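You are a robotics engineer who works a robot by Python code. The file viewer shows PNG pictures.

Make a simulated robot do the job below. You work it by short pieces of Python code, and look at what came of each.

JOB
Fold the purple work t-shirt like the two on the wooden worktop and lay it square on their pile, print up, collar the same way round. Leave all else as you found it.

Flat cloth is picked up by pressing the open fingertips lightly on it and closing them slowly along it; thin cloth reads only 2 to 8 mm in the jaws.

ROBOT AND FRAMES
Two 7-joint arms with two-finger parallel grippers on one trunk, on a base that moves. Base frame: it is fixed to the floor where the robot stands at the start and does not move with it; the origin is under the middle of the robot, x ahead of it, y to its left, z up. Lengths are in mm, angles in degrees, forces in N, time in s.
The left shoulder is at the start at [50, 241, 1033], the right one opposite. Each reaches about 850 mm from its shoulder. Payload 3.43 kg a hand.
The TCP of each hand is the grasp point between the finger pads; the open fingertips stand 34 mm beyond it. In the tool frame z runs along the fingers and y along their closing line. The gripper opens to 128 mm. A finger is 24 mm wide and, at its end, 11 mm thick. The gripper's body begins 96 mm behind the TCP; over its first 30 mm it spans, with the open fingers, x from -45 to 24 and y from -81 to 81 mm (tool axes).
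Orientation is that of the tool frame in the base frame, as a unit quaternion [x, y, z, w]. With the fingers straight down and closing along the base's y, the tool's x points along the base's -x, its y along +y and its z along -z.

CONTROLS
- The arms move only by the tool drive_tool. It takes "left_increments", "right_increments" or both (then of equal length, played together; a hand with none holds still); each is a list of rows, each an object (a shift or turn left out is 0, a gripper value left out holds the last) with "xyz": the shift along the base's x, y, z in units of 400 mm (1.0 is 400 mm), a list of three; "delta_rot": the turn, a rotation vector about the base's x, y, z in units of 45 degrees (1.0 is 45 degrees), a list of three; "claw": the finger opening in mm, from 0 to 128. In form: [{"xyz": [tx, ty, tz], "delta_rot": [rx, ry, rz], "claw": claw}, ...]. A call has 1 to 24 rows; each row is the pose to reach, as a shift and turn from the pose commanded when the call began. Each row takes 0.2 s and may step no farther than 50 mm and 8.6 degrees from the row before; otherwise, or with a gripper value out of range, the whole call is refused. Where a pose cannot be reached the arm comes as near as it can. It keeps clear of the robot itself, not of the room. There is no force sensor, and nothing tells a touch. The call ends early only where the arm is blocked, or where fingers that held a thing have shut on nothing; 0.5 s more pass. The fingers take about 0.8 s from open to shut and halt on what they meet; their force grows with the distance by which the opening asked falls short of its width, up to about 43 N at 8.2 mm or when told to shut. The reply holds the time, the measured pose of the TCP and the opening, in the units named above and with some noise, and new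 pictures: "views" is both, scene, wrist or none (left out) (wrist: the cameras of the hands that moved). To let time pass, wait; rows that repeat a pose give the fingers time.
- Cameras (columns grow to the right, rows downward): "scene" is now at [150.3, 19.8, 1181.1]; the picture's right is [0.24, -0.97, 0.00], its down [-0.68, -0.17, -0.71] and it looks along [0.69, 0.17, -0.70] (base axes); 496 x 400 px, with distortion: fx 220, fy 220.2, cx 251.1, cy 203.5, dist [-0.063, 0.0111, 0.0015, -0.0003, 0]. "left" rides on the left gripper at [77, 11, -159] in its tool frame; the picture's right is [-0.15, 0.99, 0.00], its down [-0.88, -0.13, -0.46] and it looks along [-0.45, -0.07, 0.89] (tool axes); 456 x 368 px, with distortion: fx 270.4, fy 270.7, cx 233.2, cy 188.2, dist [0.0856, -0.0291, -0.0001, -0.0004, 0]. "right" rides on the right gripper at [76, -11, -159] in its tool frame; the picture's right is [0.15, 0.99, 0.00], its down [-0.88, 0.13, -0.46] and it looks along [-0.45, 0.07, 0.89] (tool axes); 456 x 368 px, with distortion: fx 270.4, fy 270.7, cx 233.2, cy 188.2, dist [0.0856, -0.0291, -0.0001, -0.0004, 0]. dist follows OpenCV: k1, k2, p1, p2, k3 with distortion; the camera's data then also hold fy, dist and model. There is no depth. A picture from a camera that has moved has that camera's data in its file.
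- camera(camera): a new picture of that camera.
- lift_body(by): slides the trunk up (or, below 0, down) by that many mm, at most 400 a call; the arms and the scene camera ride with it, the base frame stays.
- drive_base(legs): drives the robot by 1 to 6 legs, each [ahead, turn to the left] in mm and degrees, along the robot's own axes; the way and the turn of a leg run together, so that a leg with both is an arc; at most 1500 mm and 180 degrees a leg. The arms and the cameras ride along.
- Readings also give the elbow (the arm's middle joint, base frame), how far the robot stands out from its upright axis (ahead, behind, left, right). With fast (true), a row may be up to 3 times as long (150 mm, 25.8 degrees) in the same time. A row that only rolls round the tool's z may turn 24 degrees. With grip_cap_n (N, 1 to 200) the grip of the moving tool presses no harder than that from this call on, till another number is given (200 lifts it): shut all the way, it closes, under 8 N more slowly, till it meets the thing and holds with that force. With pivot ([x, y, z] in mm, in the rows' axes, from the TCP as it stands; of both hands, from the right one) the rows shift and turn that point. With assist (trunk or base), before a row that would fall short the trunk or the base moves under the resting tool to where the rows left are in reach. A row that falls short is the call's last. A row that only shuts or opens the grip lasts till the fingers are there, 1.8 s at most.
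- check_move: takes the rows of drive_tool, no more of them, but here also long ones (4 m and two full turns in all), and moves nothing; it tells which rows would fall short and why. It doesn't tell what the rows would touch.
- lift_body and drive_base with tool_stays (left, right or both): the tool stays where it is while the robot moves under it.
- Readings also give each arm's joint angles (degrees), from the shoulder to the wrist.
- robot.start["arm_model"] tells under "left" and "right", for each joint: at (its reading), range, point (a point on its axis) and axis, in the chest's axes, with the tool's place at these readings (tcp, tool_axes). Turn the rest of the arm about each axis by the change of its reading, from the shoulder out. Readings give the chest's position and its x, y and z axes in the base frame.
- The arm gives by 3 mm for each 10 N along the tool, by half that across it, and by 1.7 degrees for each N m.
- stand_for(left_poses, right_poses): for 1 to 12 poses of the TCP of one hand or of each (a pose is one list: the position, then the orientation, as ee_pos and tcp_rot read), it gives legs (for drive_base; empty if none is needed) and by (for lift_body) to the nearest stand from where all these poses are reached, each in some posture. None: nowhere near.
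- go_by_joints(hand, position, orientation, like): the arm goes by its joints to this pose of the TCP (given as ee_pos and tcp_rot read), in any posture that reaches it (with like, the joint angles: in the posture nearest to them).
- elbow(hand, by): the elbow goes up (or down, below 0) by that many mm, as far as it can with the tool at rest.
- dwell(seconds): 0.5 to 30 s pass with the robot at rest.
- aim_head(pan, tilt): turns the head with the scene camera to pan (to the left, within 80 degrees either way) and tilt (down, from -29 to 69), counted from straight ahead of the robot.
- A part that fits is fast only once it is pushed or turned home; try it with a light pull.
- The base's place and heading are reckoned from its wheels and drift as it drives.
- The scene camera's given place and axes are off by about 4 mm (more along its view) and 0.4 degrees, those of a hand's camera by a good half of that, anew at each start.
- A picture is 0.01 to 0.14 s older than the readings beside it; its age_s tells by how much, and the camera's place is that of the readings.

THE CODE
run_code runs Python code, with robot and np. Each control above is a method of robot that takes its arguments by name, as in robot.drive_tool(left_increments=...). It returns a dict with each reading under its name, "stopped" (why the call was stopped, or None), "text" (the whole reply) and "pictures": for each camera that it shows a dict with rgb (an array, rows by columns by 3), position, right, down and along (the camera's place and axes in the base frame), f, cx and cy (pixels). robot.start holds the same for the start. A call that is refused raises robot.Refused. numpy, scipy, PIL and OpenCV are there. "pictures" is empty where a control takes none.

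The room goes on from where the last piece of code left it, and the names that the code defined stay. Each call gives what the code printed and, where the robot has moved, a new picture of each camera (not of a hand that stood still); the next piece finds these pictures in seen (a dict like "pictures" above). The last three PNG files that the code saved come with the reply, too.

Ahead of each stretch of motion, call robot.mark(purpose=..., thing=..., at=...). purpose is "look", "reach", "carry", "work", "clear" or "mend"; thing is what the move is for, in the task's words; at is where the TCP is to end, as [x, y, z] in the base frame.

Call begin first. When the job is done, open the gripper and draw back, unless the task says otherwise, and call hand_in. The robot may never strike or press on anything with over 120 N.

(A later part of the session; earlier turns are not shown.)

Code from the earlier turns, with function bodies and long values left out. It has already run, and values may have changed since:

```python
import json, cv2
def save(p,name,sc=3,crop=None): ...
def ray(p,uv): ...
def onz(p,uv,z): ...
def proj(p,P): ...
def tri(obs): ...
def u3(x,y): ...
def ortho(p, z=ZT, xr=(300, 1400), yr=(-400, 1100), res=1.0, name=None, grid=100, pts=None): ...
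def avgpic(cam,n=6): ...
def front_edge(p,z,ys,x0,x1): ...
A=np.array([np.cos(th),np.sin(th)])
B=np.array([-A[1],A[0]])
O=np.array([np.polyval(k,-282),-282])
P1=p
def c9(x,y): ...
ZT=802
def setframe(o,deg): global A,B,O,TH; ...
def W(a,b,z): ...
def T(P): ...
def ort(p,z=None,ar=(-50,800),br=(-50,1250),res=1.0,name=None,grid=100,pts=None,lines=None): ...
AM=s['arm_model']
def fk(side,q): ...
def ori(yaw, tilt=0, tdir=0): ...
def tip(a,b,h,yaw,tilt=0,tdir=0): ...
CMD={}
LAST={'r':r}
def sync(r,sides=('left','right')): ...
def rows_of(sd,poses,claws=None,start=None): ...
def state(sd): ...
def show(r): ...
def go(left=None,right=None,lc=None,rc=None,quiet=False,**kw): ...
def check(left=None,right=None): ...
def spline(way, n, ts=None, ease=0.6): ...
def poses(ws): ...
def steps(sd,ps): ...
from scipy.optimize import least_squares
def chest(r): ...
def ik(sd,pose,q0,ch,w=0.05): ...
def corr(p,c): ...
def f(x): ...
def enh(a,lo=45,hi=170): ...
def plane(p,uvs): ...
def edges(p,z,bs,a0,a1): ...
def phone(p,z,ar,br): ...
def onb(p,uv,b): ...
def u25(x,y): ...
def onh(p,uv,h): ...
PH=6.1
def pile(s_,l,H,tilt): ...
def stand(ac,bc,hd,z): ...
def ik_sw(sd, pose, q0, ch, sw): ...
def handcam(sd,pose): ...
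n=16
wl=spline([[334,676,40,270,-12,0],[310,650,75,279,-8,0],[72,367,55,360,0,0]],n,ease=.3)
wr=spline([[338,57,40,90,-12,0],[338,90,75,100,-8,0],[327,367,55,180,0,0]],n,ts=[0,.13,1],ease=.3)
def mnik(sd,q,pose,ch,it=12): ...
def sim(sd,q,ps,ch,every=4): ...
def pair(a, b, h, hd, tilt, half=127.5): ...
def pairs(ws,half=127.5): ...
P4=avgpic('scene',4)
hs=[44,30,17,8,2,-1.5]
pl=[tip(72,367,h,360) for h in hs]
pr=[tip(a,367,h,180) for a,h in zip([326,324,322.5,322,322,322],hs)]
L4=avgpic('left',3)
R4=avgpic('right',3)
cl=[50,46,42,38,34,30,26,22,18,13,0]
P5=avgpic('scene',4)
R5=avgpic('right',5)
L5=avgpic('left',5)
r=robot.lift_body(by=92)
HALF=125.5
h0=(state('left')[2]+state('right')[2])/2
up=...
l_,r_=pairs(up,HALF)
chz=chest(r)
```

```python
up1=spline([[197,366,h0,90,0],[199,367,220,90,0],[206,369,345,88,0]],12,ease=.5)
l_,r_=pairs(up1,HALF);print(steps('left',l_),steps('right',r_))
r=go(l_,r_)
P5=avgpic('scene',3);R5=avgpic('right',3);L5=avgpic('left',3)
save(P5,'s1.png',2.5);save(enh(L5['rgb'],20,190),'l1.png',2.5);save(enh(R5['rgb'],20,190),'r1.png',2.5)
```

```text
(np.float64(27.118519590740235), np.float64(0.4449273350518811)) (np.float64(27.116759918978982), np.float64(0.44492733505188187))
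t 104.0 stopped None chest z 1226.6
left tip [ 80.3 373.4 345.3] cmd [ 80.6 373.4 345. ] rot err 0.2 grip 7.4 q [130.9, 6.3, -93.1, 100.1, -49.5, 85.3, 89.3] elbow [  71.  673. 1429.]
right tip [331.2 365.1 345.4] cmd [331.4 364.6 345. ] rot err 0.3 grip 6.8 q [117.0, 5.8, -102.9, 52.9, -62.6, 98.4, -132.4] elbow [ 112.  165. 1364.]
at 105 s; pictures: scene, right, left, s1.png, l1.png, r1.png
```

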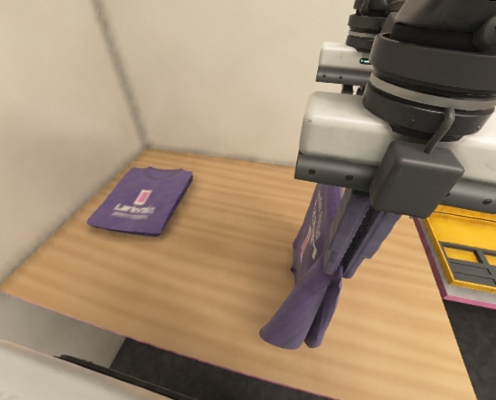

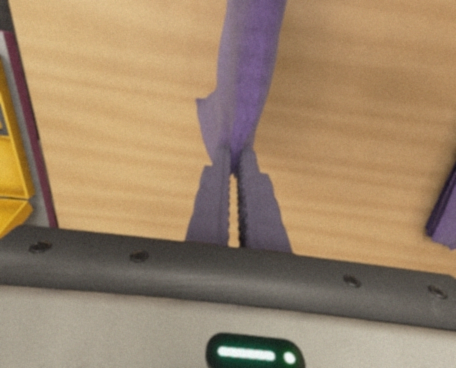

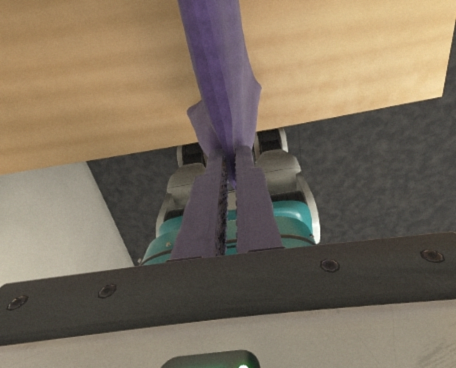

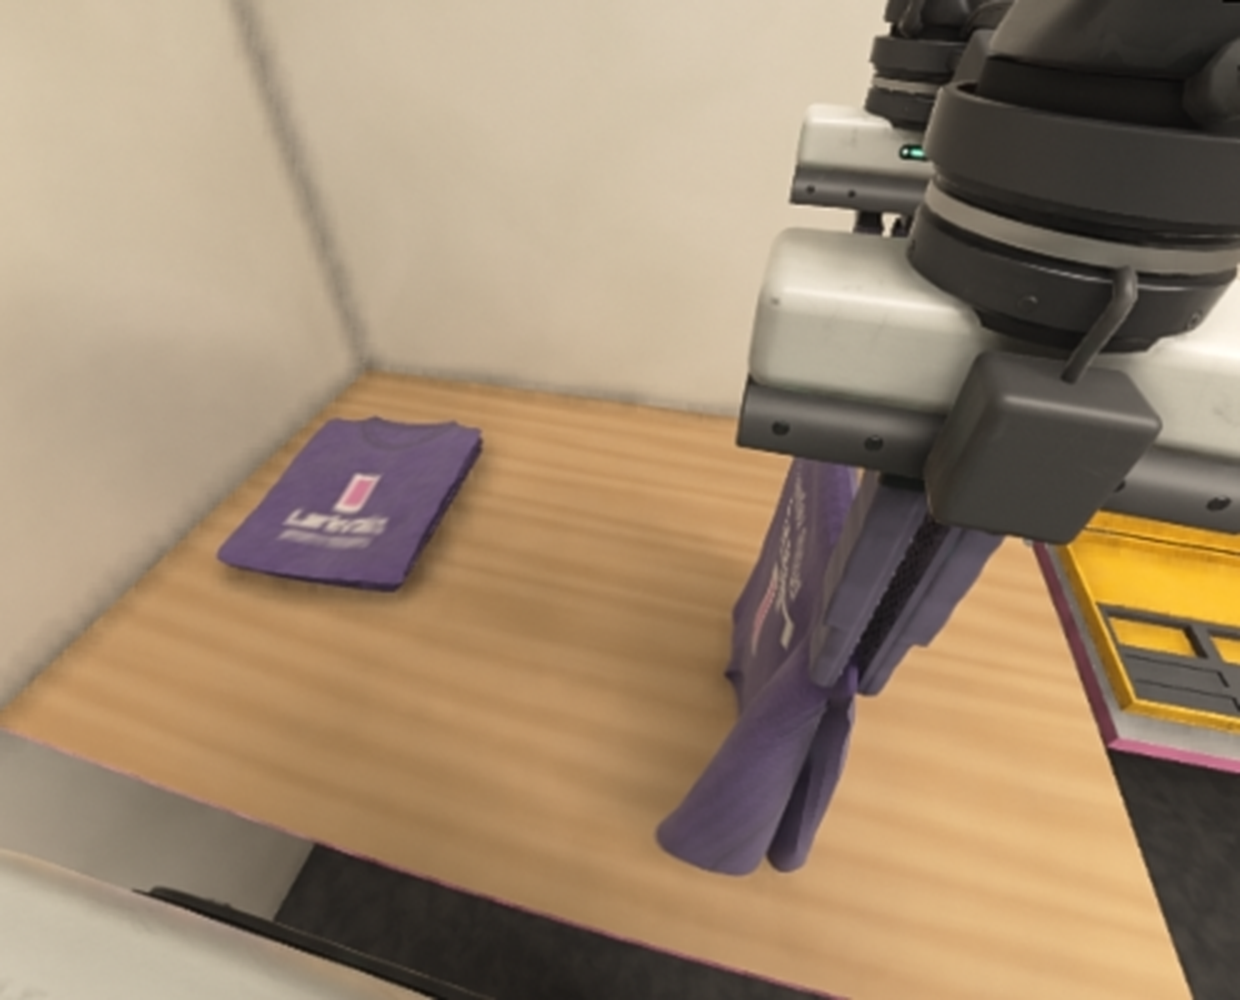

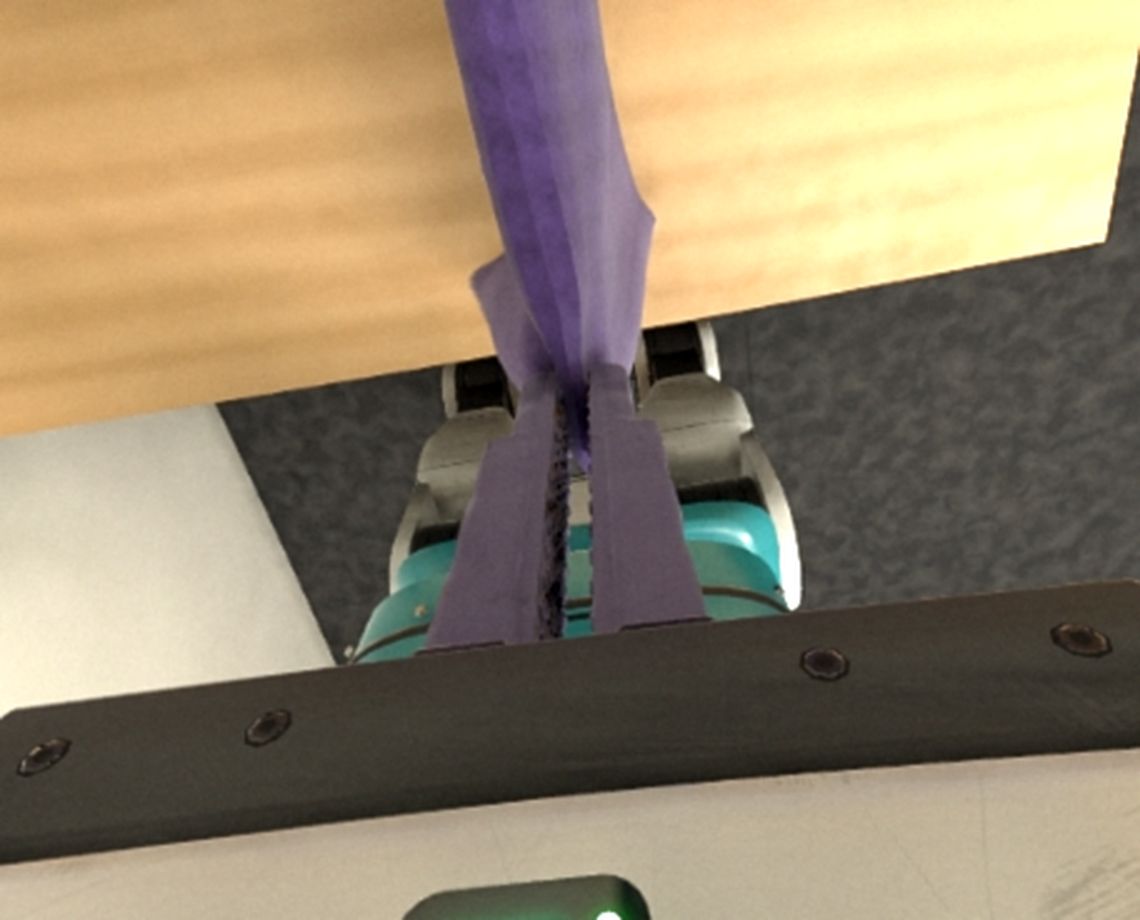

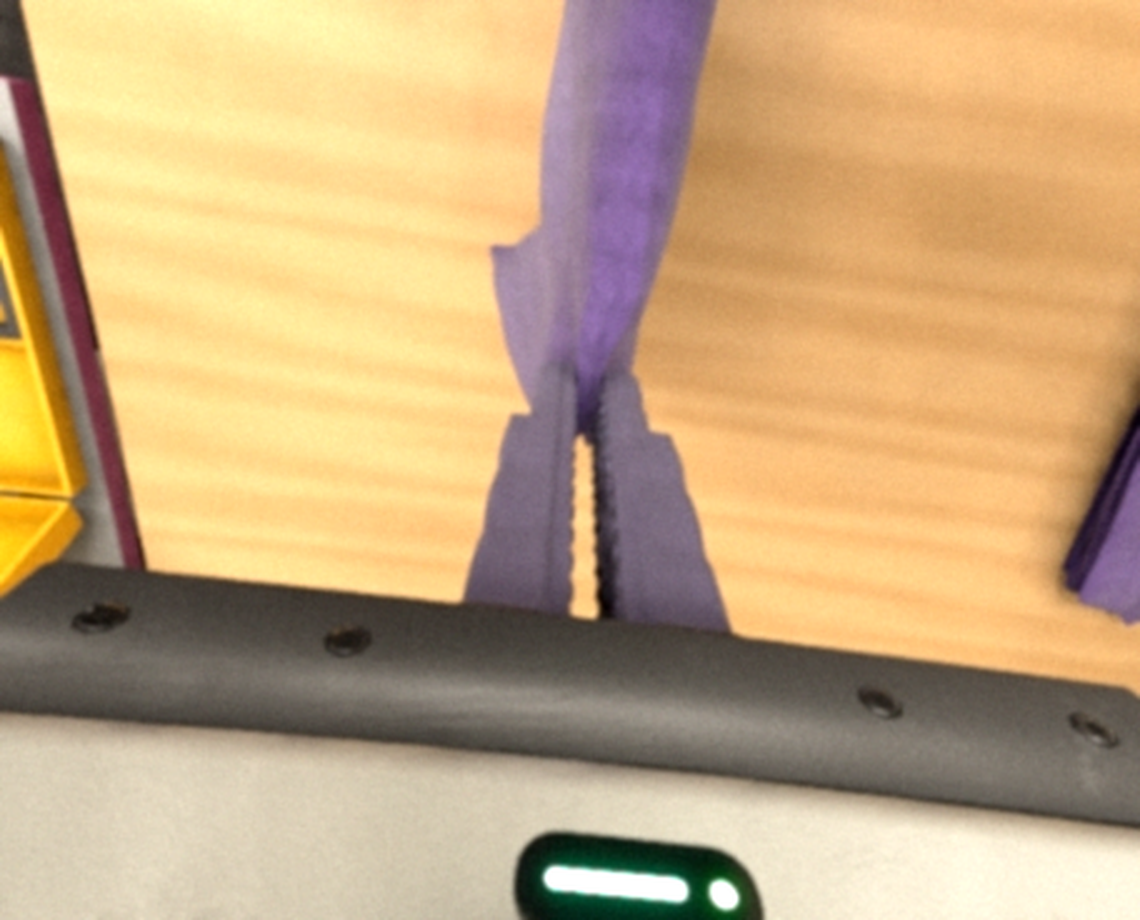

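```python
up2=spline([[206,369,345,88,0],[226,382,380,68,6],[262,402,393,40,20],[320,416,395,14,42],[385,420,395,0,66]],24,ease=.45,ts=[0,.24,.5,.76,1])
l_,r_=pairs(up2,HALF);print(steps('left',l_),steps('right',r_))
c=check(l_,r_)
if 'every row' in c['text']:
    robot.mark(purpose="carry",thing="purple work t-shirt, to the pile",at=tip(*pile(20,HALF,14,30))[0].round().tolist())
    r=go(l_,r_)
    P5=avgpic('scene',3);R5=avgpic('right',3);L5=avgpic('left',3)
    save(P5,'s1.png',3);save(enh(P5['rgb'],30,170),'s2.png',7,(230,70,390,240))
```

```text
(np.float64(21.308538669676743), np.float64(7.018181298325659)) (np.float64(7.979486938833823), np.float64(7.01818129832563))
every row is in reach
t 110.5 stopped None chest z 1225.4
left tip [385.3 545.2 394.9] cmd [385.  545.5 395. ] rot err 0.3 grip 6.4 q [123.4, 36.9, -110.2, 121.5, -134.9, 73.6, 6.5] elbow [  57.  830. 1362.]
right tip [385.2 295.1 394.9] cmd [385.  294.5 395. ] rot err 0.2 grip 6.2 q [132.9, 31.7, -120.8, 120.7, -132.0, 67.1, 13.3] elbow [  40.   29. 1404.]
at 111 s; pictures: scene, right, left, s1.png, s2.png
```

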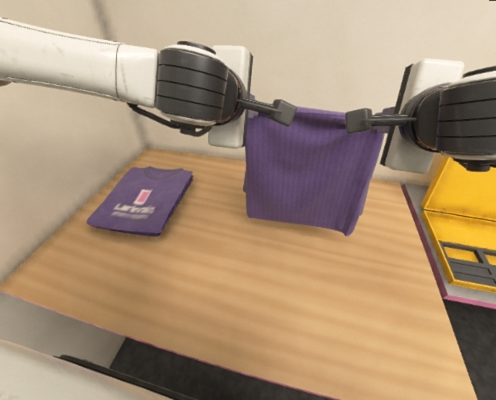

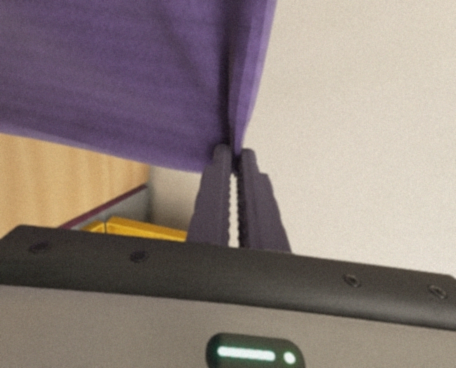

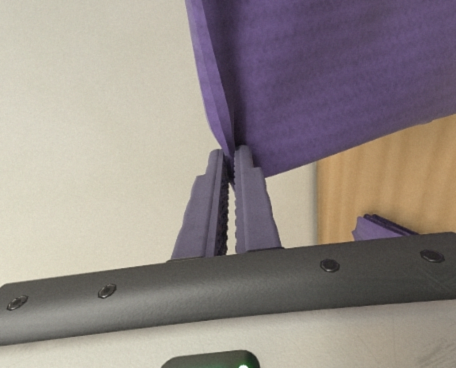

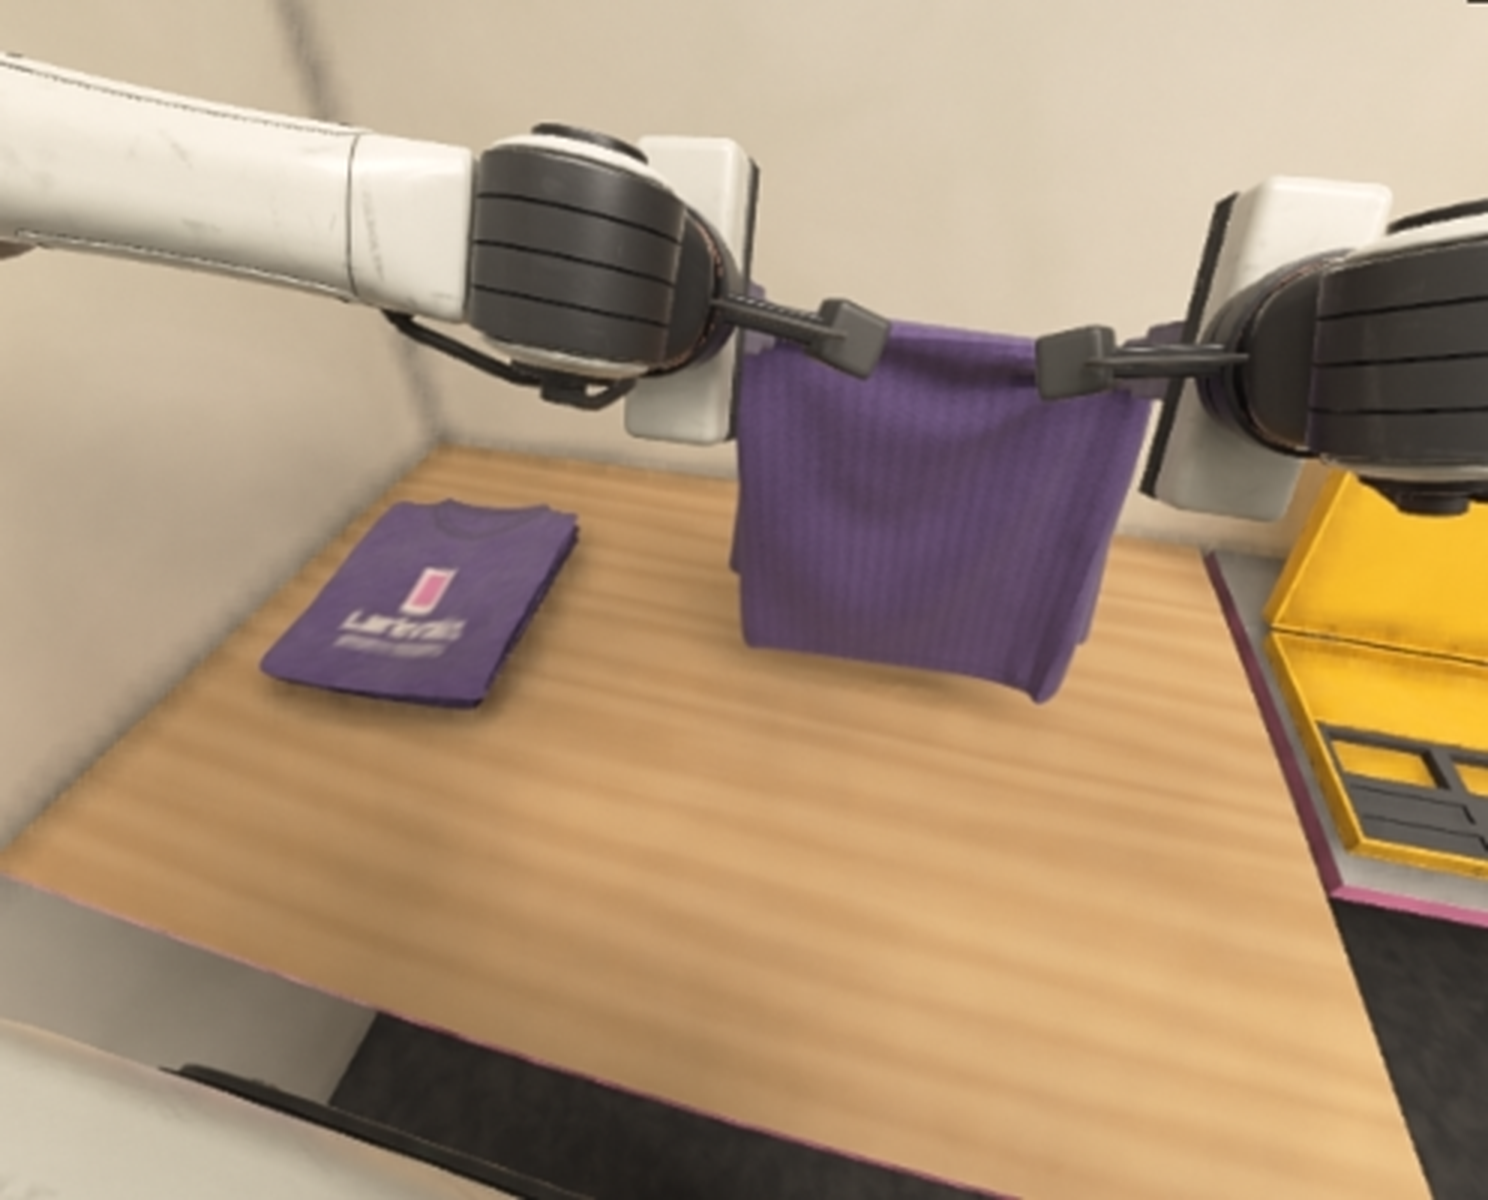

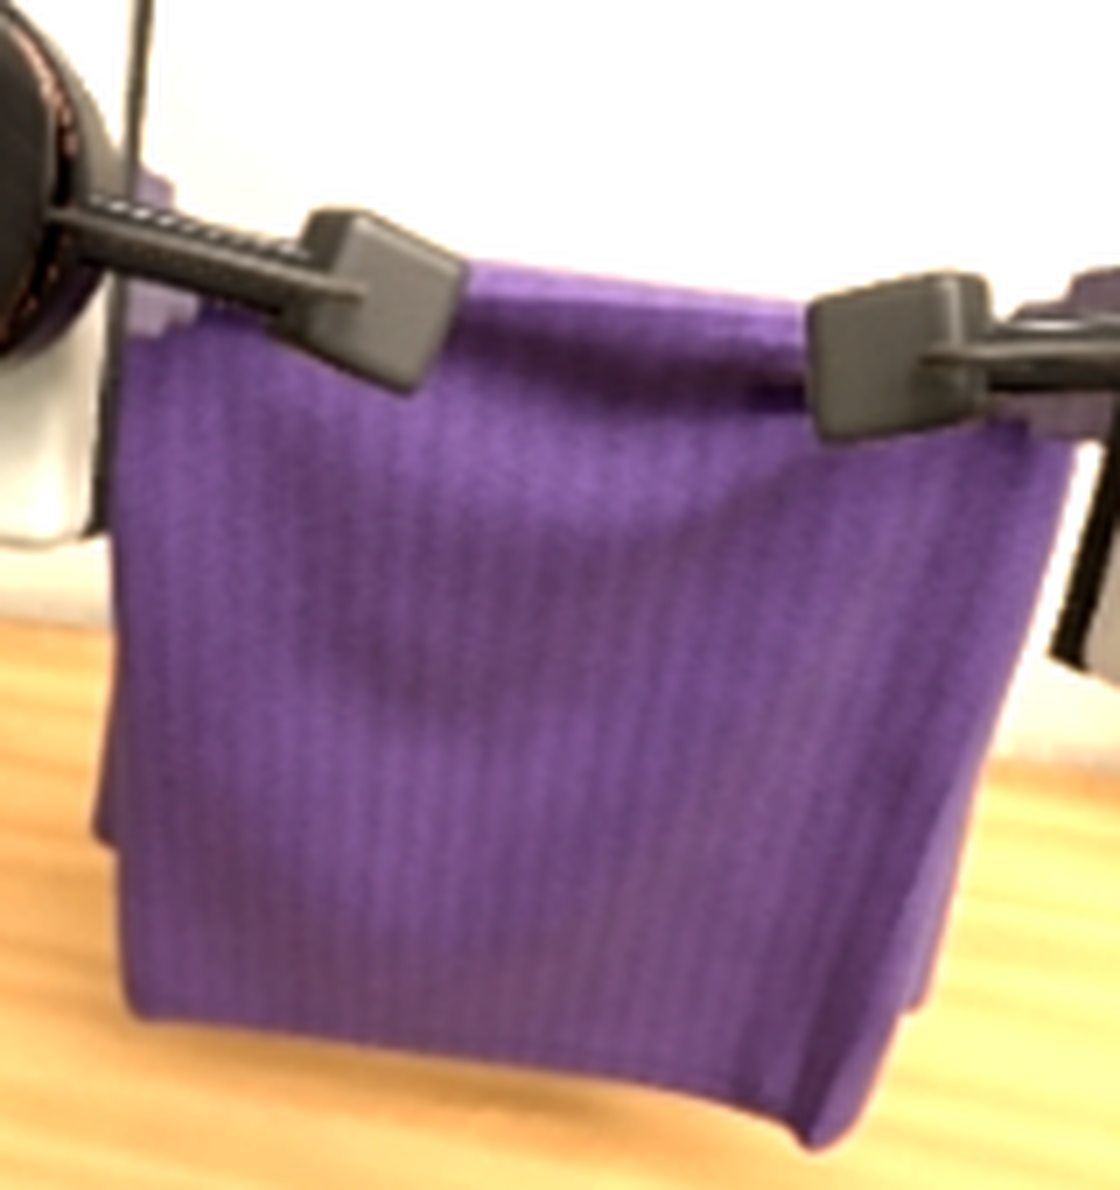

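```python
r=LAST['r'];chz=chest(r)
q=np.array(r['left_joint angles'])
for sw in (20,0,-20,-40,-55,-65):
    q,er,e=ik_sw('left',CMD['left'],q,chz,sw);print(sw,round(er),q.round(),e.round())
    if sw==-55: qd=q.copy()
def pilew(s_,H,tilt,l=0):
    w=pile(s_,l,H,tilt);return [w[0],w[1],w[2],PH,tilt]
LAY=[(385,290,72),(300,262,66),(200,175,52),(100,80,40),(20,14,30)]
for st in [(-205,715,15),(-200,735,12),(-200,700,12)]:
    ch=stand(*st,chz[0][2]);print(st)
    t=np.radians(st[2]);c0=[st[0]+600*np.cos(t),st[1]+600*np.sin(t),395,st[2],66]
    w1=spline([c0,pilew(385,361,72)],8);w2=spline([pilew(385,361,72)]+[pilew(*x) for x in LAY],24)
    l_,r_=pairs(np.vstack([w1,w2]),HALF)
    sim('left',qd,l_,ch,4);sim('right',r['right_joint angles'],r_,ch,8)
```

```text
20 0 [ 121.   37. -108.  121. -136.   75.    5.] [  61.  832. 1353.]
0 0 [  99.   39.  -84.  121. -143.   87.   -8.] [  87.  839. 1268.]
-20 0 [  79.   34.  -61.  121. -153.   97.  -23.] [ 101.  817. 1183.]
-40 4 [  64.   24.  -44.  121. -163.  103.  -39.] [ 104.  773. 1114.]
-55 23 [  60.   20.  -35.  121. -163.  104.  -47.] [ 101.  754. 1091.]
-65 36 [  57.   17.  -30.  121. -163.  104.  -53.] [  98.  740. 1077.]
(-205, 715, 15)
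   left 3 0 [69, 23, -44, 89, -160, 70, -51] elbow [18, 1139, 1132]
   left 7 0 [86, 6, -44, 25, -140, 32, -85] elbow [76, 1058, 1220]
   left 11 0 [80, 7, -45, 28, -142, 27, -82] elbow [72, 1062, 1184]
   left 15 0 [66, 22, -45, 65, -152, 47, -65] elbow [19, 1129, 1118]
   left 19 0 [57, 31, -45, 86, -148, 62, -60] elbow [-30, 1165, 1088]
   left 23 0 [47, 38, -46, 98, -145, 70, -56] elbow [-77, 1186, 1065]
   left 27 0 [40, 43, -47, 105, -143, 73, -53] elbow [-115, 1198, 1054]
   left 31 0 [36, 46, -48, 109, -142, 75, -51] elbow [-136, 1204, 1051]
   right 7 0 [103, -8, -120, 28, -123, 43, -16] elbow [179, 630, 1284]
   right 15 0 [107, 2, -125, 63, -133, 55, 10] elbow [194, 580, 1304]
   right 23 0 [104, 6, -123, 91, -124, 65, 20] elbow [203, 559, 1291]
   right 31 0 [96, 5, -123, 99, -121, 66, 27] elbow [207, 567, 1249]
(-200, 735, 12)
   left 3 0 [68, 25, -44, 92, -160, 72, -50] elbow [38, 1155, 1129]
   left 7 0 [81, 14, -44, 43, -148, 40, -72] elbow [83, 1102, 1190]
   left 11 0 [74, 14, -45, 44, -152, 35, -69] elbow [75, 1104, 1156]
   left 15 0 [63, 26, -44, 73, -155, 51, -60] elbow [28, 1155, 1108]
   left 19 0 [54, 34, -44, 92, -150, 65, -56] elbow [-19, 1188, 1083]
   left 23 0 [45, 41, -44, 104, -147, 72, -52] elbow [-65, 1209, 1063]
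   left 27 0 [37, 46, -45, 111, -145, 75, -48] elbow [-102, 1221, 1054]
   left 31 0 [33, 49, -46, 114, -144, 76, -46] elbow [-123, 1226, 1051]
   right 7 0 [104, -8, -119, 31, -123, 42, -15] elbow [178, 632, 1288]
   right 15 0 [107, 1, -124, 65, -134, 54, 10] elbow [190, 583, 1305]
   right 23 0 [105, 5, -123, 93, -125, 65, 19] elbow [198, 560, 1293]
   right 31 0 [97, 4, -124, 101, -122, 66, 26] elbow [203, 568, 1250]
(-200, 700, 12)
   left 3 0 [67, 27, -42, 92, -159, 71, -52] elbow [32, 1127, 1128]
   left 7 0 [82, 15, -42, 38, -142, 37, -80] elbow [81, 1074, 1197]
   left 11 0 [75, 16, -43, 39, -145, 32, -78] elbow [74, 1076, 1163]
   left 15 0 [63, 28, -42, 71, -150, 48, -66] elbow [21, 1130, 1111]
   left 19 0 [54, 37, -41, 89, -146, 62, -60] elbow [-29, 1164, 1086]
   left 23 0 [44, 45, -42, 101, -143, 69, -56] elbow [-79, 1185, 1069]
   left 27 0 [36, 50, -43, 108, -141, 71, -52] elbow [-117, 1198, 1063]
   left 31 0 [31, 53, -44, 112, -140, 72, -51] elbow [-138, 1203, 1063]
   right 7 7 [98, -19, -117, 12, -118, 39, -26] elbow [155, 648, 1259]
   right 15 0 [101, -3, -116, 55, -137, 56, 2] elbow [189, 574, 1275]
   right 23 0 [97, 3, -114, 85, -128, 70, 13] elbow [201, 542, 1256]
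   right 31 0 [89, 2, -115, 94, -124, 72, 20] elbow [201, 546, 1213]
at 111 s; pictures: none, as the robot has not moved
```

```python
def lower(sd,q,pose,ch,steps_=120):
    q=np.array(q,float);rg=np.array(AM[sd]['range'])
    for k in range(steps_):
        t,Rm,pts,ax=fk(sd,q);J=np.vstack([np.cross(ax,t-pts).T,250*ax.T])
        nv=np.linalg.svd(J)[2][-1]
        dz=sum(nv[i]*np.cross(ax[i],pts[3]-pts[i])[2] for i in range(3))
        if abs(dz)<3: break
        q2=q-np.sign(dz)*nv*2
        if ((q2<rg[:,0]+3)|(q2>rg[:,1]-3)).any(): break
        q,er,e=mnik(sd,q2,pose,ch)
    return mnik(sd,q,pose,ch)
for st in [(-205,700,14),(-205,680,16),(-190,660,16)]:
  for LAY in ([(370,290,78),(300,262,68),(200,175,50),(100,80,34),(20,14,22)],):
    ch=stand(*st,chz[0][2]);print(st)
    t=np.radians(st[2]);c0=[st[0]+600*np.cos(t),st[1]+600*np.sin(t),395,st[2],66]
    s0=pilew(330,361,78)
    l_,r_=pairs(spline([c0,s0],10),HALF)
    ql=sim('left',r['left_joint angles'],l_,ch,10);qr=sim('right',r['right_joint angles'],r_,ch,10)
    ql,er,e=lower('left',ql,l_[-1],ch);print('  lowered',ql.round(),e.round())
    l_,r_=pairs(spline([s0,pilew(370,335,78)]+[pilew(*x) for x in LAY],28),HALF)
    sim('left',ql,l_,ch,4);sim('right',qr,r_,ch,7)
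```

```text
(-205, 700, 14)
   left 9 0 [105, 29, -114, 63, -149, 22, -7] elbow [15, 1144, 1291]
   right 9 0 [109, -3, -122, 55, -140, 54, 9] elbow [181, 581, 1315]
  lowered [  64.   12.  -19.   63. -161.   45.  -84.] [  45. 1069. 1107.]
   left 3 0 [70, 8, -20, 45, -158, 33, -88] elbow [63, 1053, 1135]
   left 7 0 [61, 10, -20, 53, -160, 35, -86] elbow [44, 1057, 1095]
   left 11 0 [51, 16, -19, 78, -159, 63, -81] elbow [3, 1083, 1052]
   left 15 0 [43, 20, -19, 89, -156, 78, -79] elbow [-30, 1095, 1025]
   left 19 0 [36, 23, -19, 96, -154, 87, -77] elbow [-65, 1102, 1003]
   left 23 0 [30, 25, -19, 100, -152, 92, -75] elbow [-94, 1106, 988]
   left 27 0 [26, 26, -19, 102, -151, 95, -75] elbow [-112, 1108, 981]
   right 6 0 [96, -9, -126, 36, -144, 45, 9] elbow [180, 615, 1246]
   right 13 0 [105, 2, -119, 75, -126, 63, 9] elbow [194, 555, 1297]
   right 20 0 [99, 4, -118, 86, -115, 66, 11] elbow [202, 547, 1266]
   right 27 0 [94, 4, -117, 90, -110, 66, 12] elbow [204, 548, 1235]
(-205, 680, 16)
   left 9 0 [105, 26, -116, 58, -145, 17, -10] elbow [11, 1119, 1290]
   right 9 0 [108, -4, -123, 53, -139, 55, 8] elbow [184, 578, 1312]
  lowered [  65.    7.  -12.   58. -161.   43.  -93.] [  45. 1036. 1114.]
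   left 3 0 [73, 4, -12, 36, -156, 31, -100] elbow [62, 1024, 1153]
   left 7 0 [64, 5, -12, 45, -158, 33, -98] elbow [45, 1026, 1107]
   left 11 0 [52, 10, -12, 74, -162, 62, -90] elbow [5, 1043, 1051]
   left 15 0 [44, 13, -12, 85, -160, 78, -88] elbow [-27, 1052, 1020]
   left 19 0 [36, 16, -12, 92, -159, 88, -86] elbow [-62, 1056, 994]
   left 23 0 [30, 18, -12, 97, -158, 94, -85] elbow [-91, 1057, 977]
   left 27 0 [26, 19, -12, 99, -157, 98, -85] elbow [-109, 1058, 969]
   right 6 0 [95, -10, -126, 33, -142, 45, 8] elbow [181, 613, 1241]
   right 13 0 [105, 2, -119, 73, -125, 64, 9] elbow [198, 553, 1294]
   right 20 0 [99, 4, -117, 84, -115, 67, 11] elbow [206, 546, 1262]
   right 27 0 [93, 3, -117, 88, -110, 67, 13] elbow [208, 547, 1232]
(-190, 660, 16)
   left 9 0 [106, 30, -116, 61, -146, 16, -10] elbow [11, 1116, 1291]
   right 9 0 [108, -6, -122, 52, -138, 57, 8] elbow [193, 573, 1311]
  lowered [  63.    5.   -4.   61. -161.   47. -100.] [  57. 1011. 1102.]
   left 3 0 [70, 4, -4, 42, -157, 35, -106] elbow [72, 1006, 1136]
   left 7 0 [61, 4, -4, 50, -158, 37, -105] elbow [55, 1005, 1093]
   left 11 0 [50, 8, -4, 76, -163, 65, -97] elbow [17, 1013, 1041]
   left 15 0 [41, 11, -4, 87, -162, 81, -94] elbow [-15, 1018, 1010]
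   left 19 0 [33, 13, -4, 94, -162, 90, -93] elbow [-51, 1020, 983]
   left 23 0 [27, 14, -4, 98, -161, 97, -93] elbow [-80, 1020, 966]
   left 27 0 [23, 15, -4, 100, -161, 100, -92] elbow [-99, 1019, 958]
   right 6 0 [95, -13, -126, 31, -141, 47, 8] elbow [188, 606, 1239]
   right 13 0 [104, -1, -118, 71, -125, 66, 9] elbow [208, 550, 1292]
   right 20 0 [98, 0, -116, 82, -115, 69, 12] elbow [216, 544, 1258]
   right 27 0 [92, 0, -115, 86, -110, 68, 14] elbow [218, 545, 1226]
at 111 s; pictures: none, as the robot has not moved
```

```python
def legs_end(p,legs):
    a,b,h=p
    for L,t in legs:
        if abs(t)<1e-6: a+=L*np.cos(np.radians(h));b+=L*np.sin(np.radians(h))
        else:
            Rr=L/np.radians(t);h2=h+t
            a+=Rr*(np.sin(np.radians(h2))-np.sin(np.radians(h)));b-=Rr*(np.cos(np.radians(h2))-np.cos(np.radians(h)));h=h2
    return np.array([a,b,h])
def basepose(r):
    c,Rc=chest(r);q=T(c)[0];return np.array([q[0],q[1],np.degrees(np.arctan2(Rc[:,0]@B,Rc[:,0]@A))])
bp=basepose(LAST['r']);print(bp)
mk=lambda x:[[-110,-52],[-x[0],0],[0,16+52-bp[2]],[x[1],0]]
so=least_squares(lambda x:(legs_end(bp,mk(x))-[-205,680,16])[:2],[200,200]);legs=[[round(float(a),1),round(float(b),1)] for a,b in mk(so.x)]
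print(legs,legs_end(bp,legs[:3]))
r=robot.drive_base(legs=legs[:3]);LAST['r']=r;sync(r);show(r);print(basepose(r),r['stands out'])
P6=avgpic('scene',5);save(P6,'s1.png',3)
```

```text
[-214.9117362   419.70965636   -0.31569289]
[[-110.0, -52.0], [-189.3, 0.0], [0.0, 68.3], [229.8, 0.0]] [-425.88362347  616.62833759   15.98430711]
t 119.0 stopped None chest z 1226.7
left tip [105.2 907.7 395.7] cmd [105.2 907.7 395.7] rot err 0.0 grip 6.4 q [123.2, 36.5, -110.0, 121.4, -134.8, 74.4, 6.9] elbow [-290. 1084. 1364.]
right tip [178.6 667.9 394.8] cmd [178.6 667.9 394.8] rot err 0.0 grip 6.2 q [133.3, 31.7, -121.5, 121.1, -132.5, 66.7, 13.9] elbow [ -75.  313. 1406.]
[-431.41052983  612.17906266   16.71717494] [610.0, 280.0, 480.0, 460.0]
at 119 s; pictures: scene, right, left, s1.png
```

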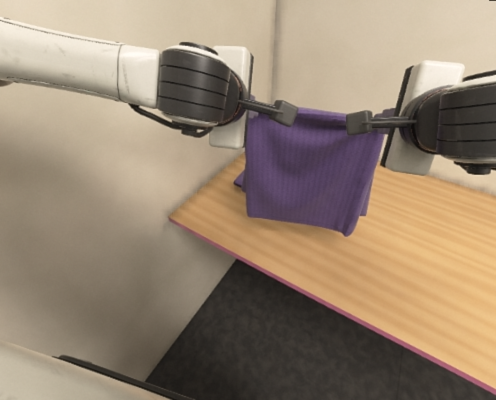

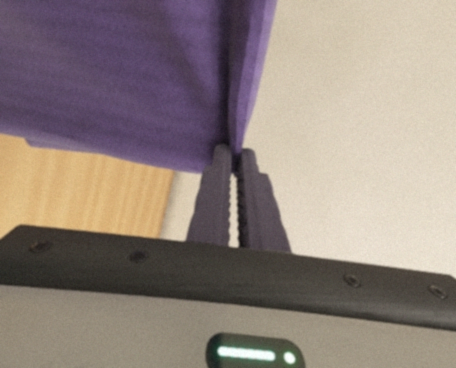

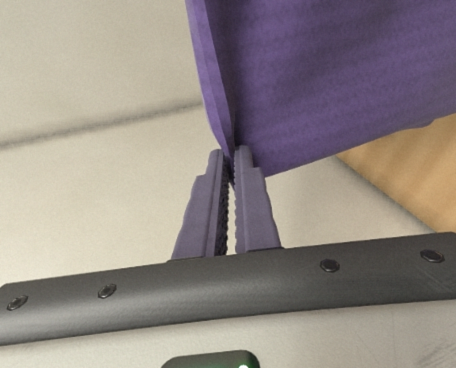

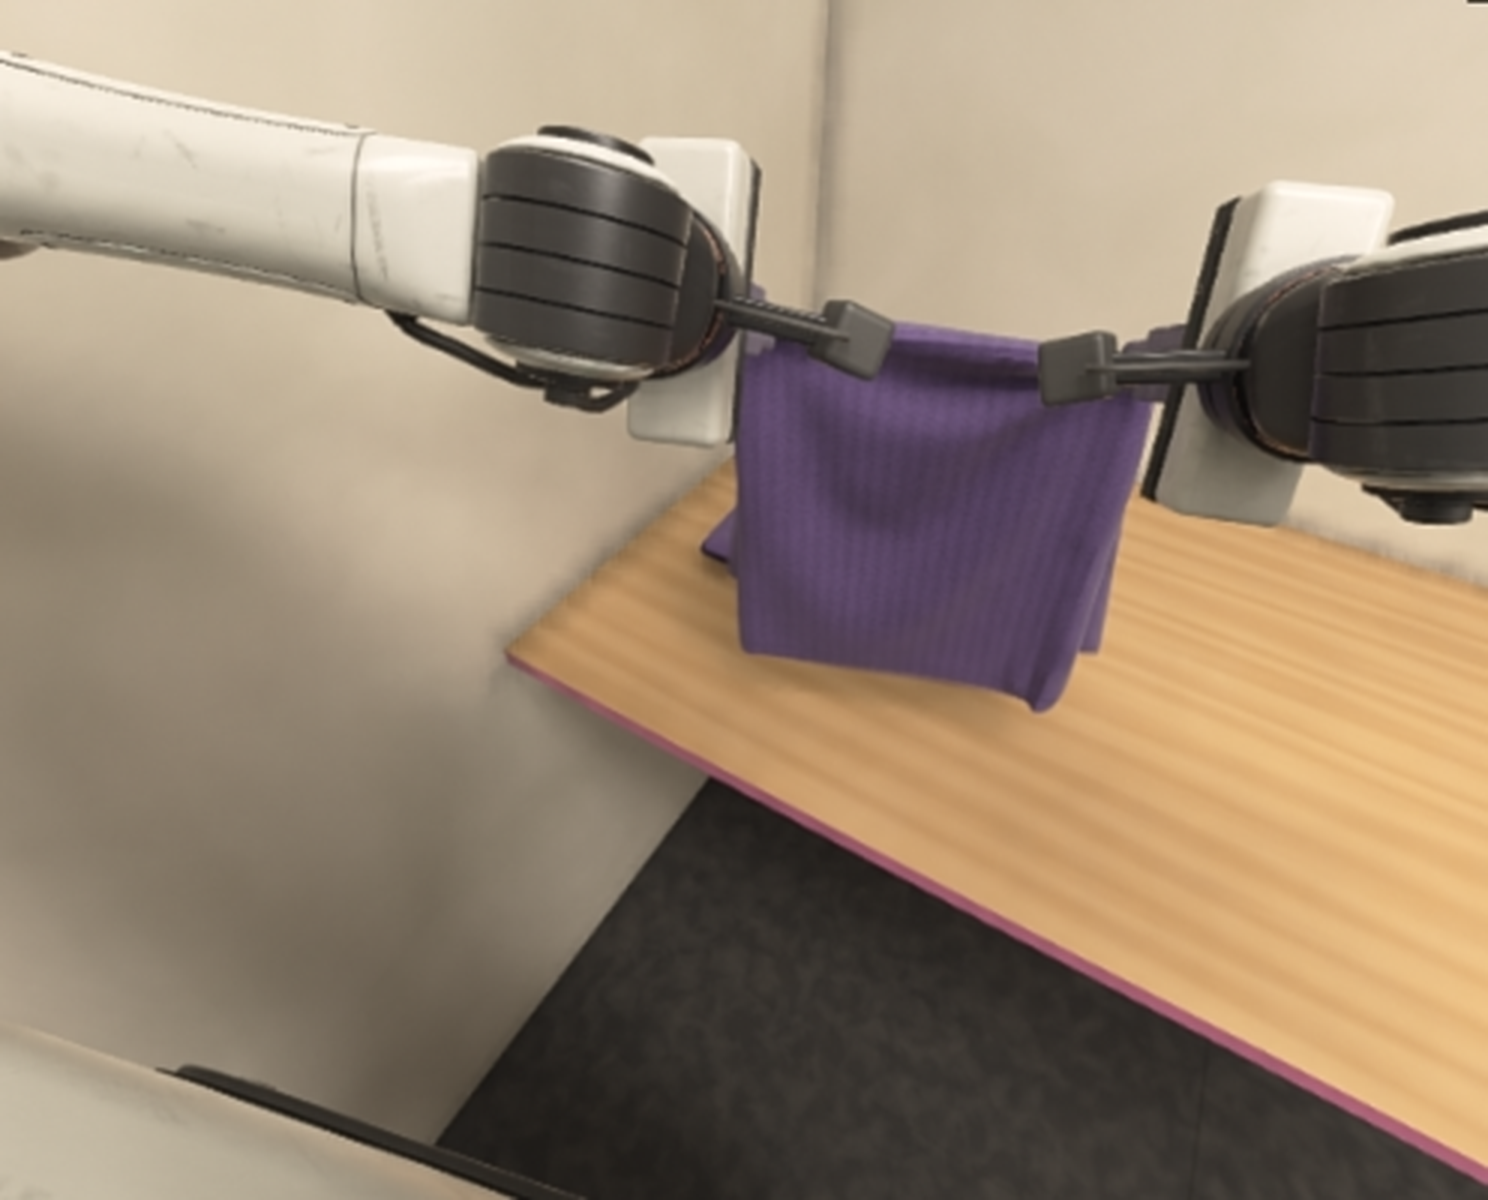

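```python
def fedge(p,bs,z=ZT+2,a0=-70,a1=70):
    out=[]
    for b in bs:
        xs=np.arange(a0,a1,0.5);uv=proj(p,np.array([W(x,b,z) for x in xs])).astype(np.float32)
        c=cv2.remap(p['rgb'],uv[:,0][None],uv[:,1][None],cv2.INTER_LINEAR)[0].astype(float)
        g=c[:,1]-c[:,2];hi=np.median(g[-30:]);i=np.where(g>hi*0.6)[0];
        j=len(g)-1
        while j>0 and g[j]>hi*.6: j-=1
        out.append((b,xs[j]))
    return np.array(out)
e=fedge(P6,np.arange(480,1160,40));k=np.polyfit(e[:,0],e[:,1],1);print(e.T,np.degrees(k[0]),np.polyval(k,[500,1200]))
e0=fedge(P1,np.arange(320,1040,40));k0=np.polyfit(e0[:,0],e0[:,1],1);print(np.degrees(k0[0]),np.polyval(k0,[500,1200]))
print('corner',T(onz(P6,u3(504,651),ZT)),'floor line',T(onz(P6,[u3(440,1140),u3(710,779)],0)))
print('before',T(onz(P5,[u3(330,1103),u3(377,1012)],0)))
ort(P6,z=802,ar=(-100,850),br=(400,1360),res=1,name='o3.png',grid=50);
```

```text
[[ 480.   520.   560.   600.   640.   680.   720.   760.   800.   840.
   880.   920.   960.  1000.  1040.  1080.  1120. ]
 [  -3.    -3.    -2.5   -2.    -1.    -1.    -1.    -0.5    0.5    0.5
     0.5    1.5    2.     2.5    3.     3.     3.5]] 0.6073633490051006 [-3.00367647  4.41666667]
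-2.256501739595466 [23.88467492 -3.68369453]
corner [[   2.45117646 1191.33861287  802.        ]] floor line [[-446.33204267 1198.35502003    0.        ]
 [ 372.2047862  1189.46111597    0.        ]]
before [[ -61.91336218 1199.40295997    0.        ]
 [  86.54703253 1205.16828742    0.        ]]
at 119 s; pictures: o3.png
```

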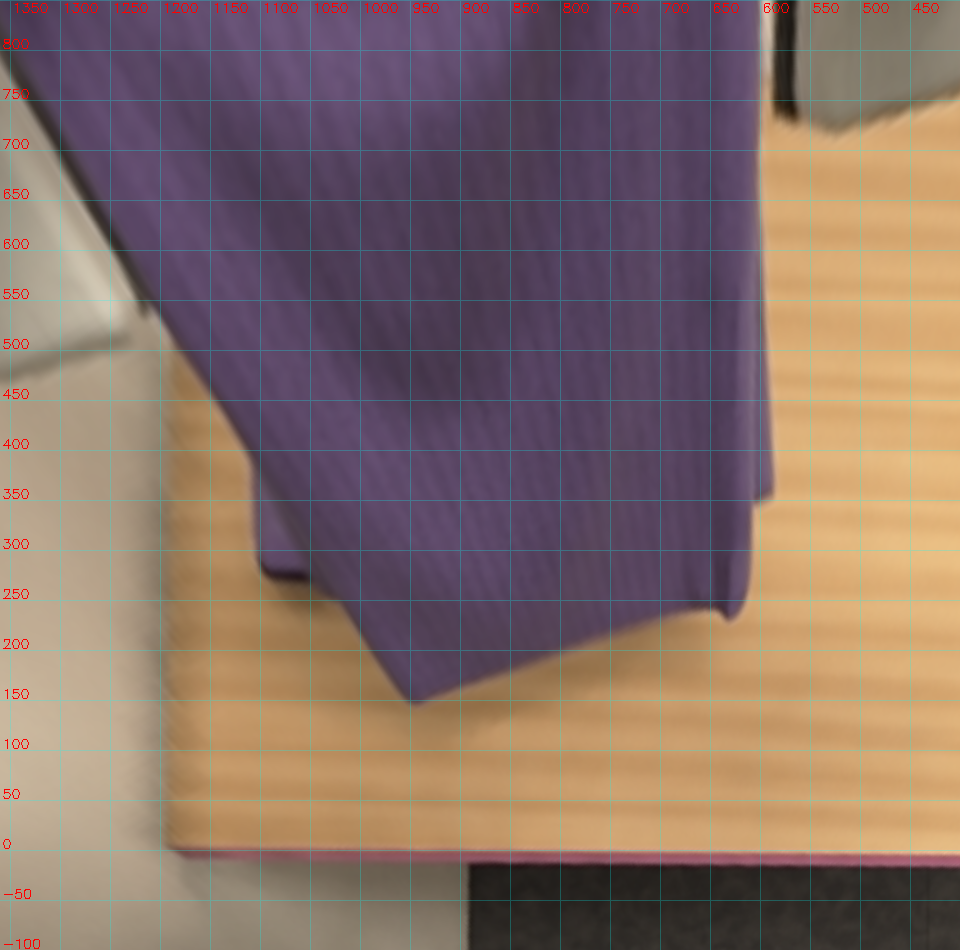

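```python
corner=W(4,1193,0);t=np.radians(TH-0.62)
setframe(corner[:2]-1198*np.array([-np.sin(t),np.cos(t)]),TH-0.62)
bp=basepose(LAST['r']);print(bp)
D=(-205-bp[0])/np.cos(np.radians(bp[2]));fin=legs_end(bp,[[D,0]]);print(D,fin)
sl,sr=state('left'),state('right');mid=(sl+sr)/2;hd=np.degrees(np.arctan2(-(sl-sr)[0],(sl-sr)[1]));print(mid,hd,np.linalg.norm(sl-sr))
s0=pilew(330,366,78);s0b=[s0[0]-(fin[0]-bp[0]),s0[1]-(fin[1]-bp[1])]+s0[2:]
l_,r_=pairs(spline([[*mid,hd,66],s0b],14,ease=.8),HALF);print(steps('left',l_),steps('right',r_))
c=check(l_,r_)
ql=sim('left',r['left_joint angles'],l_,chest(r),3);ql,er,e=lower('left',ql,l_[-1],chest(r));print(ql.round(),e.round())
if 'every row' in c['text']:
    r=go(l_,r_)
    ez=r['left_elbow'][2]
    r=robot.elbow(hand='left',by=float(round(e[2]+5-ez)));LAST['r']=r;show(r);print(r['text'][-300:],r['stands out'])
    P7=avgpic('scene',4);save(P7,'s1.png',3)
```

```text
[-429.10007316  612.50156452   17.33717494]
234.76604529326818 [-205.          682.46050413   17.33717494]
[142.29759301 794.32300998 395.25609893] 17.646614208199296 250.7504046561146
(np.float64(28.114646066539994), np.float64(1.7201461818278994)) (np.float64(23.19073497095762), np.float64(1.7201461818278956))
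every row is in reach
   left 2 0 [121, 38, -111, 116, -139, 68, 4] elbow [-291, 1090, 1353]
   left 5 0 [116, 37, -113, 103, -144, 54, -1] elbow [-281, 1092, 1335]
   left 8 0 [111, 33, -113, 83, -147, 37, -6] elbow [-255, 1080, 1314]
   left 11 0 [106, 26, -115, 63, -145, 22, -10] elbow [-225, 1056, 1298]
   left 13 0 [105, 23, -116, 55, -142, 16, -12] elbow [-214, 1044, 1293]
[  67.    5.  -13.   55. -161.   43.  -93.] [-181.  966. 1123.]
t 124.3 stopped None chest z 1227.5
left tip [ 345.  1040.5  399.9] cmd [ 345.7 1039.9  400. ] rot err 0.1 grip 6.4 q [104.4, 23.7, -115.0, 55.5, -141.5, 16.5, -13.8] elbow [-215. 1046. 1292.]
right tip [372.2 790.9 400.1] cmd [372.4 790.3 400. ] rot err 0.1 grip 6.2 q [109.1, -0.5, -122.1, 56.3, -140.0, 56.6, 8.7] elbow [ -33.  505. 1319.]
t 127.0 stopped None chest z 1226.1
left tip [ 345.5 1040.9  399.1] cmd [ 345.7 1039.9  400. ] rot err 0.1 grip 6.4 q [69.0, 11.5, -26.5, 55.3, -154.4, 39.5, -83.4] elbow [-191.  996. 1133.]
right tip [372.2 791.4 399.9] cmd [372.4 790.3 400. ] rot err 0.2 grip 6.2 q [109.9, -0.9, -123.6, 56.3, -138.8, 56.0, 9.4] elbow [ -34.  506. 1321.]
.0, 211.0, 1321.0]
trunk travel left (down, up): [-398.0, 3.0]
robot x, y, heading: [9.0, 269.9, 24.1]
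stands out: [870.0, 280.0, 360.0, 300.0]
chest position: [9.1, 271.1, 1226.1]
chest axes: [[0.9133, 0.4073, -0.0002], [-0.4073, 0.9133, -0.0002], [0.0001, 0.0003, 1.0]]
head pan, tilt: [13.8, 44.5] [870.0, 280.0, 360.0, 300.0]
at 127 s; pictures: scene, right, left, s1.png
```

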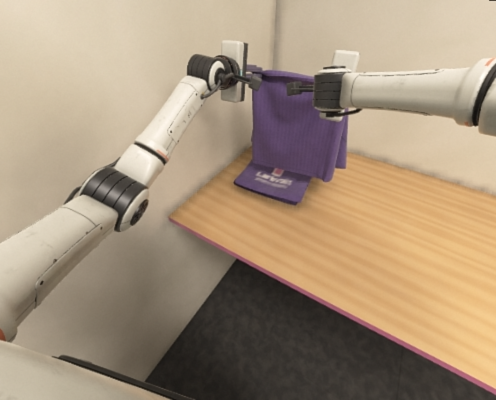

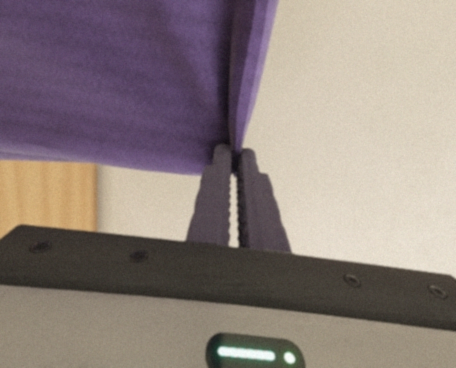

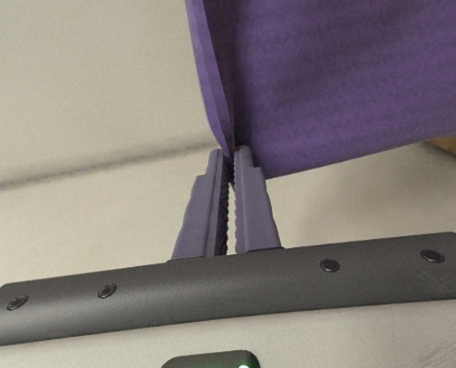

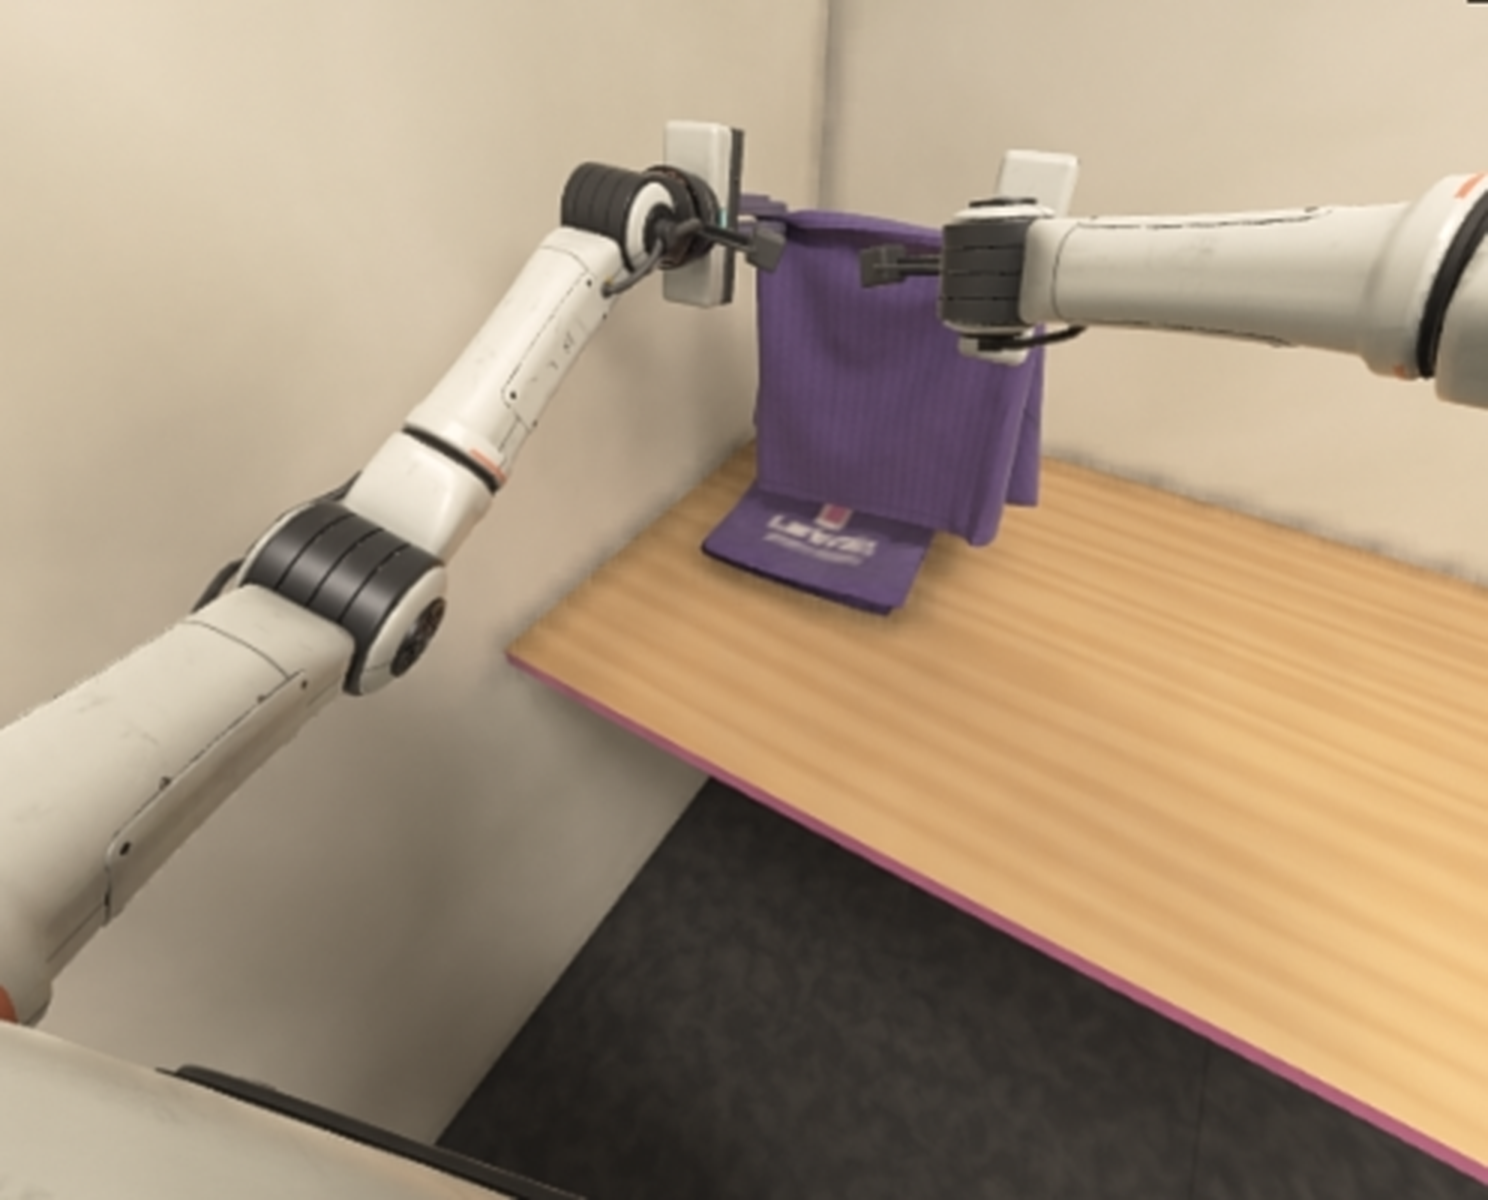

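```python
# use the picture taken at the hover over the strip (old frame), where the housing faced the head camera
O_,TH_=O.copy(),TH
setframe((515,-282),7.3)
p0,o0=tip(71.1,366.3,54.9,360)
for uv in ((672,652),(655,634),(704,650),(692,672),(637,660)):
    d=o0.inv().apply(ray(P4,((uv[0]+.5)/2-.5,(uv[1]+.5)/2-.5))[0]);c0=o0.inv().apply(P4['position']-p0)
    print(uv,[(c0+d*(y-c0[1])/d[1]).round().tolist() for y in (-20,0,20)])
setframe(O_[:2],TH_)
save(P4,'s2.png',8,(280,260,400,360))
ort(P7,z=836,ar=(200,500),br=(760,1260),res=.5,name='o1.png',grid=50);
```

```text
(672, 652) [[-68.0, -20.0, -204.0], [-43.0, 0.0, -133.0], [-17.0, 20.0, -62.0]]
(655, 634) [[-52.0, -20.0, -177.0], [-20.0, 0.0, -95.0], [11.0, 20.0, -14.0]]
(704, 650) [[-79.0, -20.0, -240.0], [-57.0, 0.0, -183.0], [-35.0, 20.0, -125.0]]
(692, 672) [[-82.0, -20.0, -227.0], [-61.0, 0.0, -165.0], [-41.0, 20.0, -103.0]]
(637, 660) [[-53.0, -20.0, -139.0], [-22.0, 0.0, -44.0], [10.0, 20.0, 52.0]]
at 127 s; pictures: s2.png, o1.png
```

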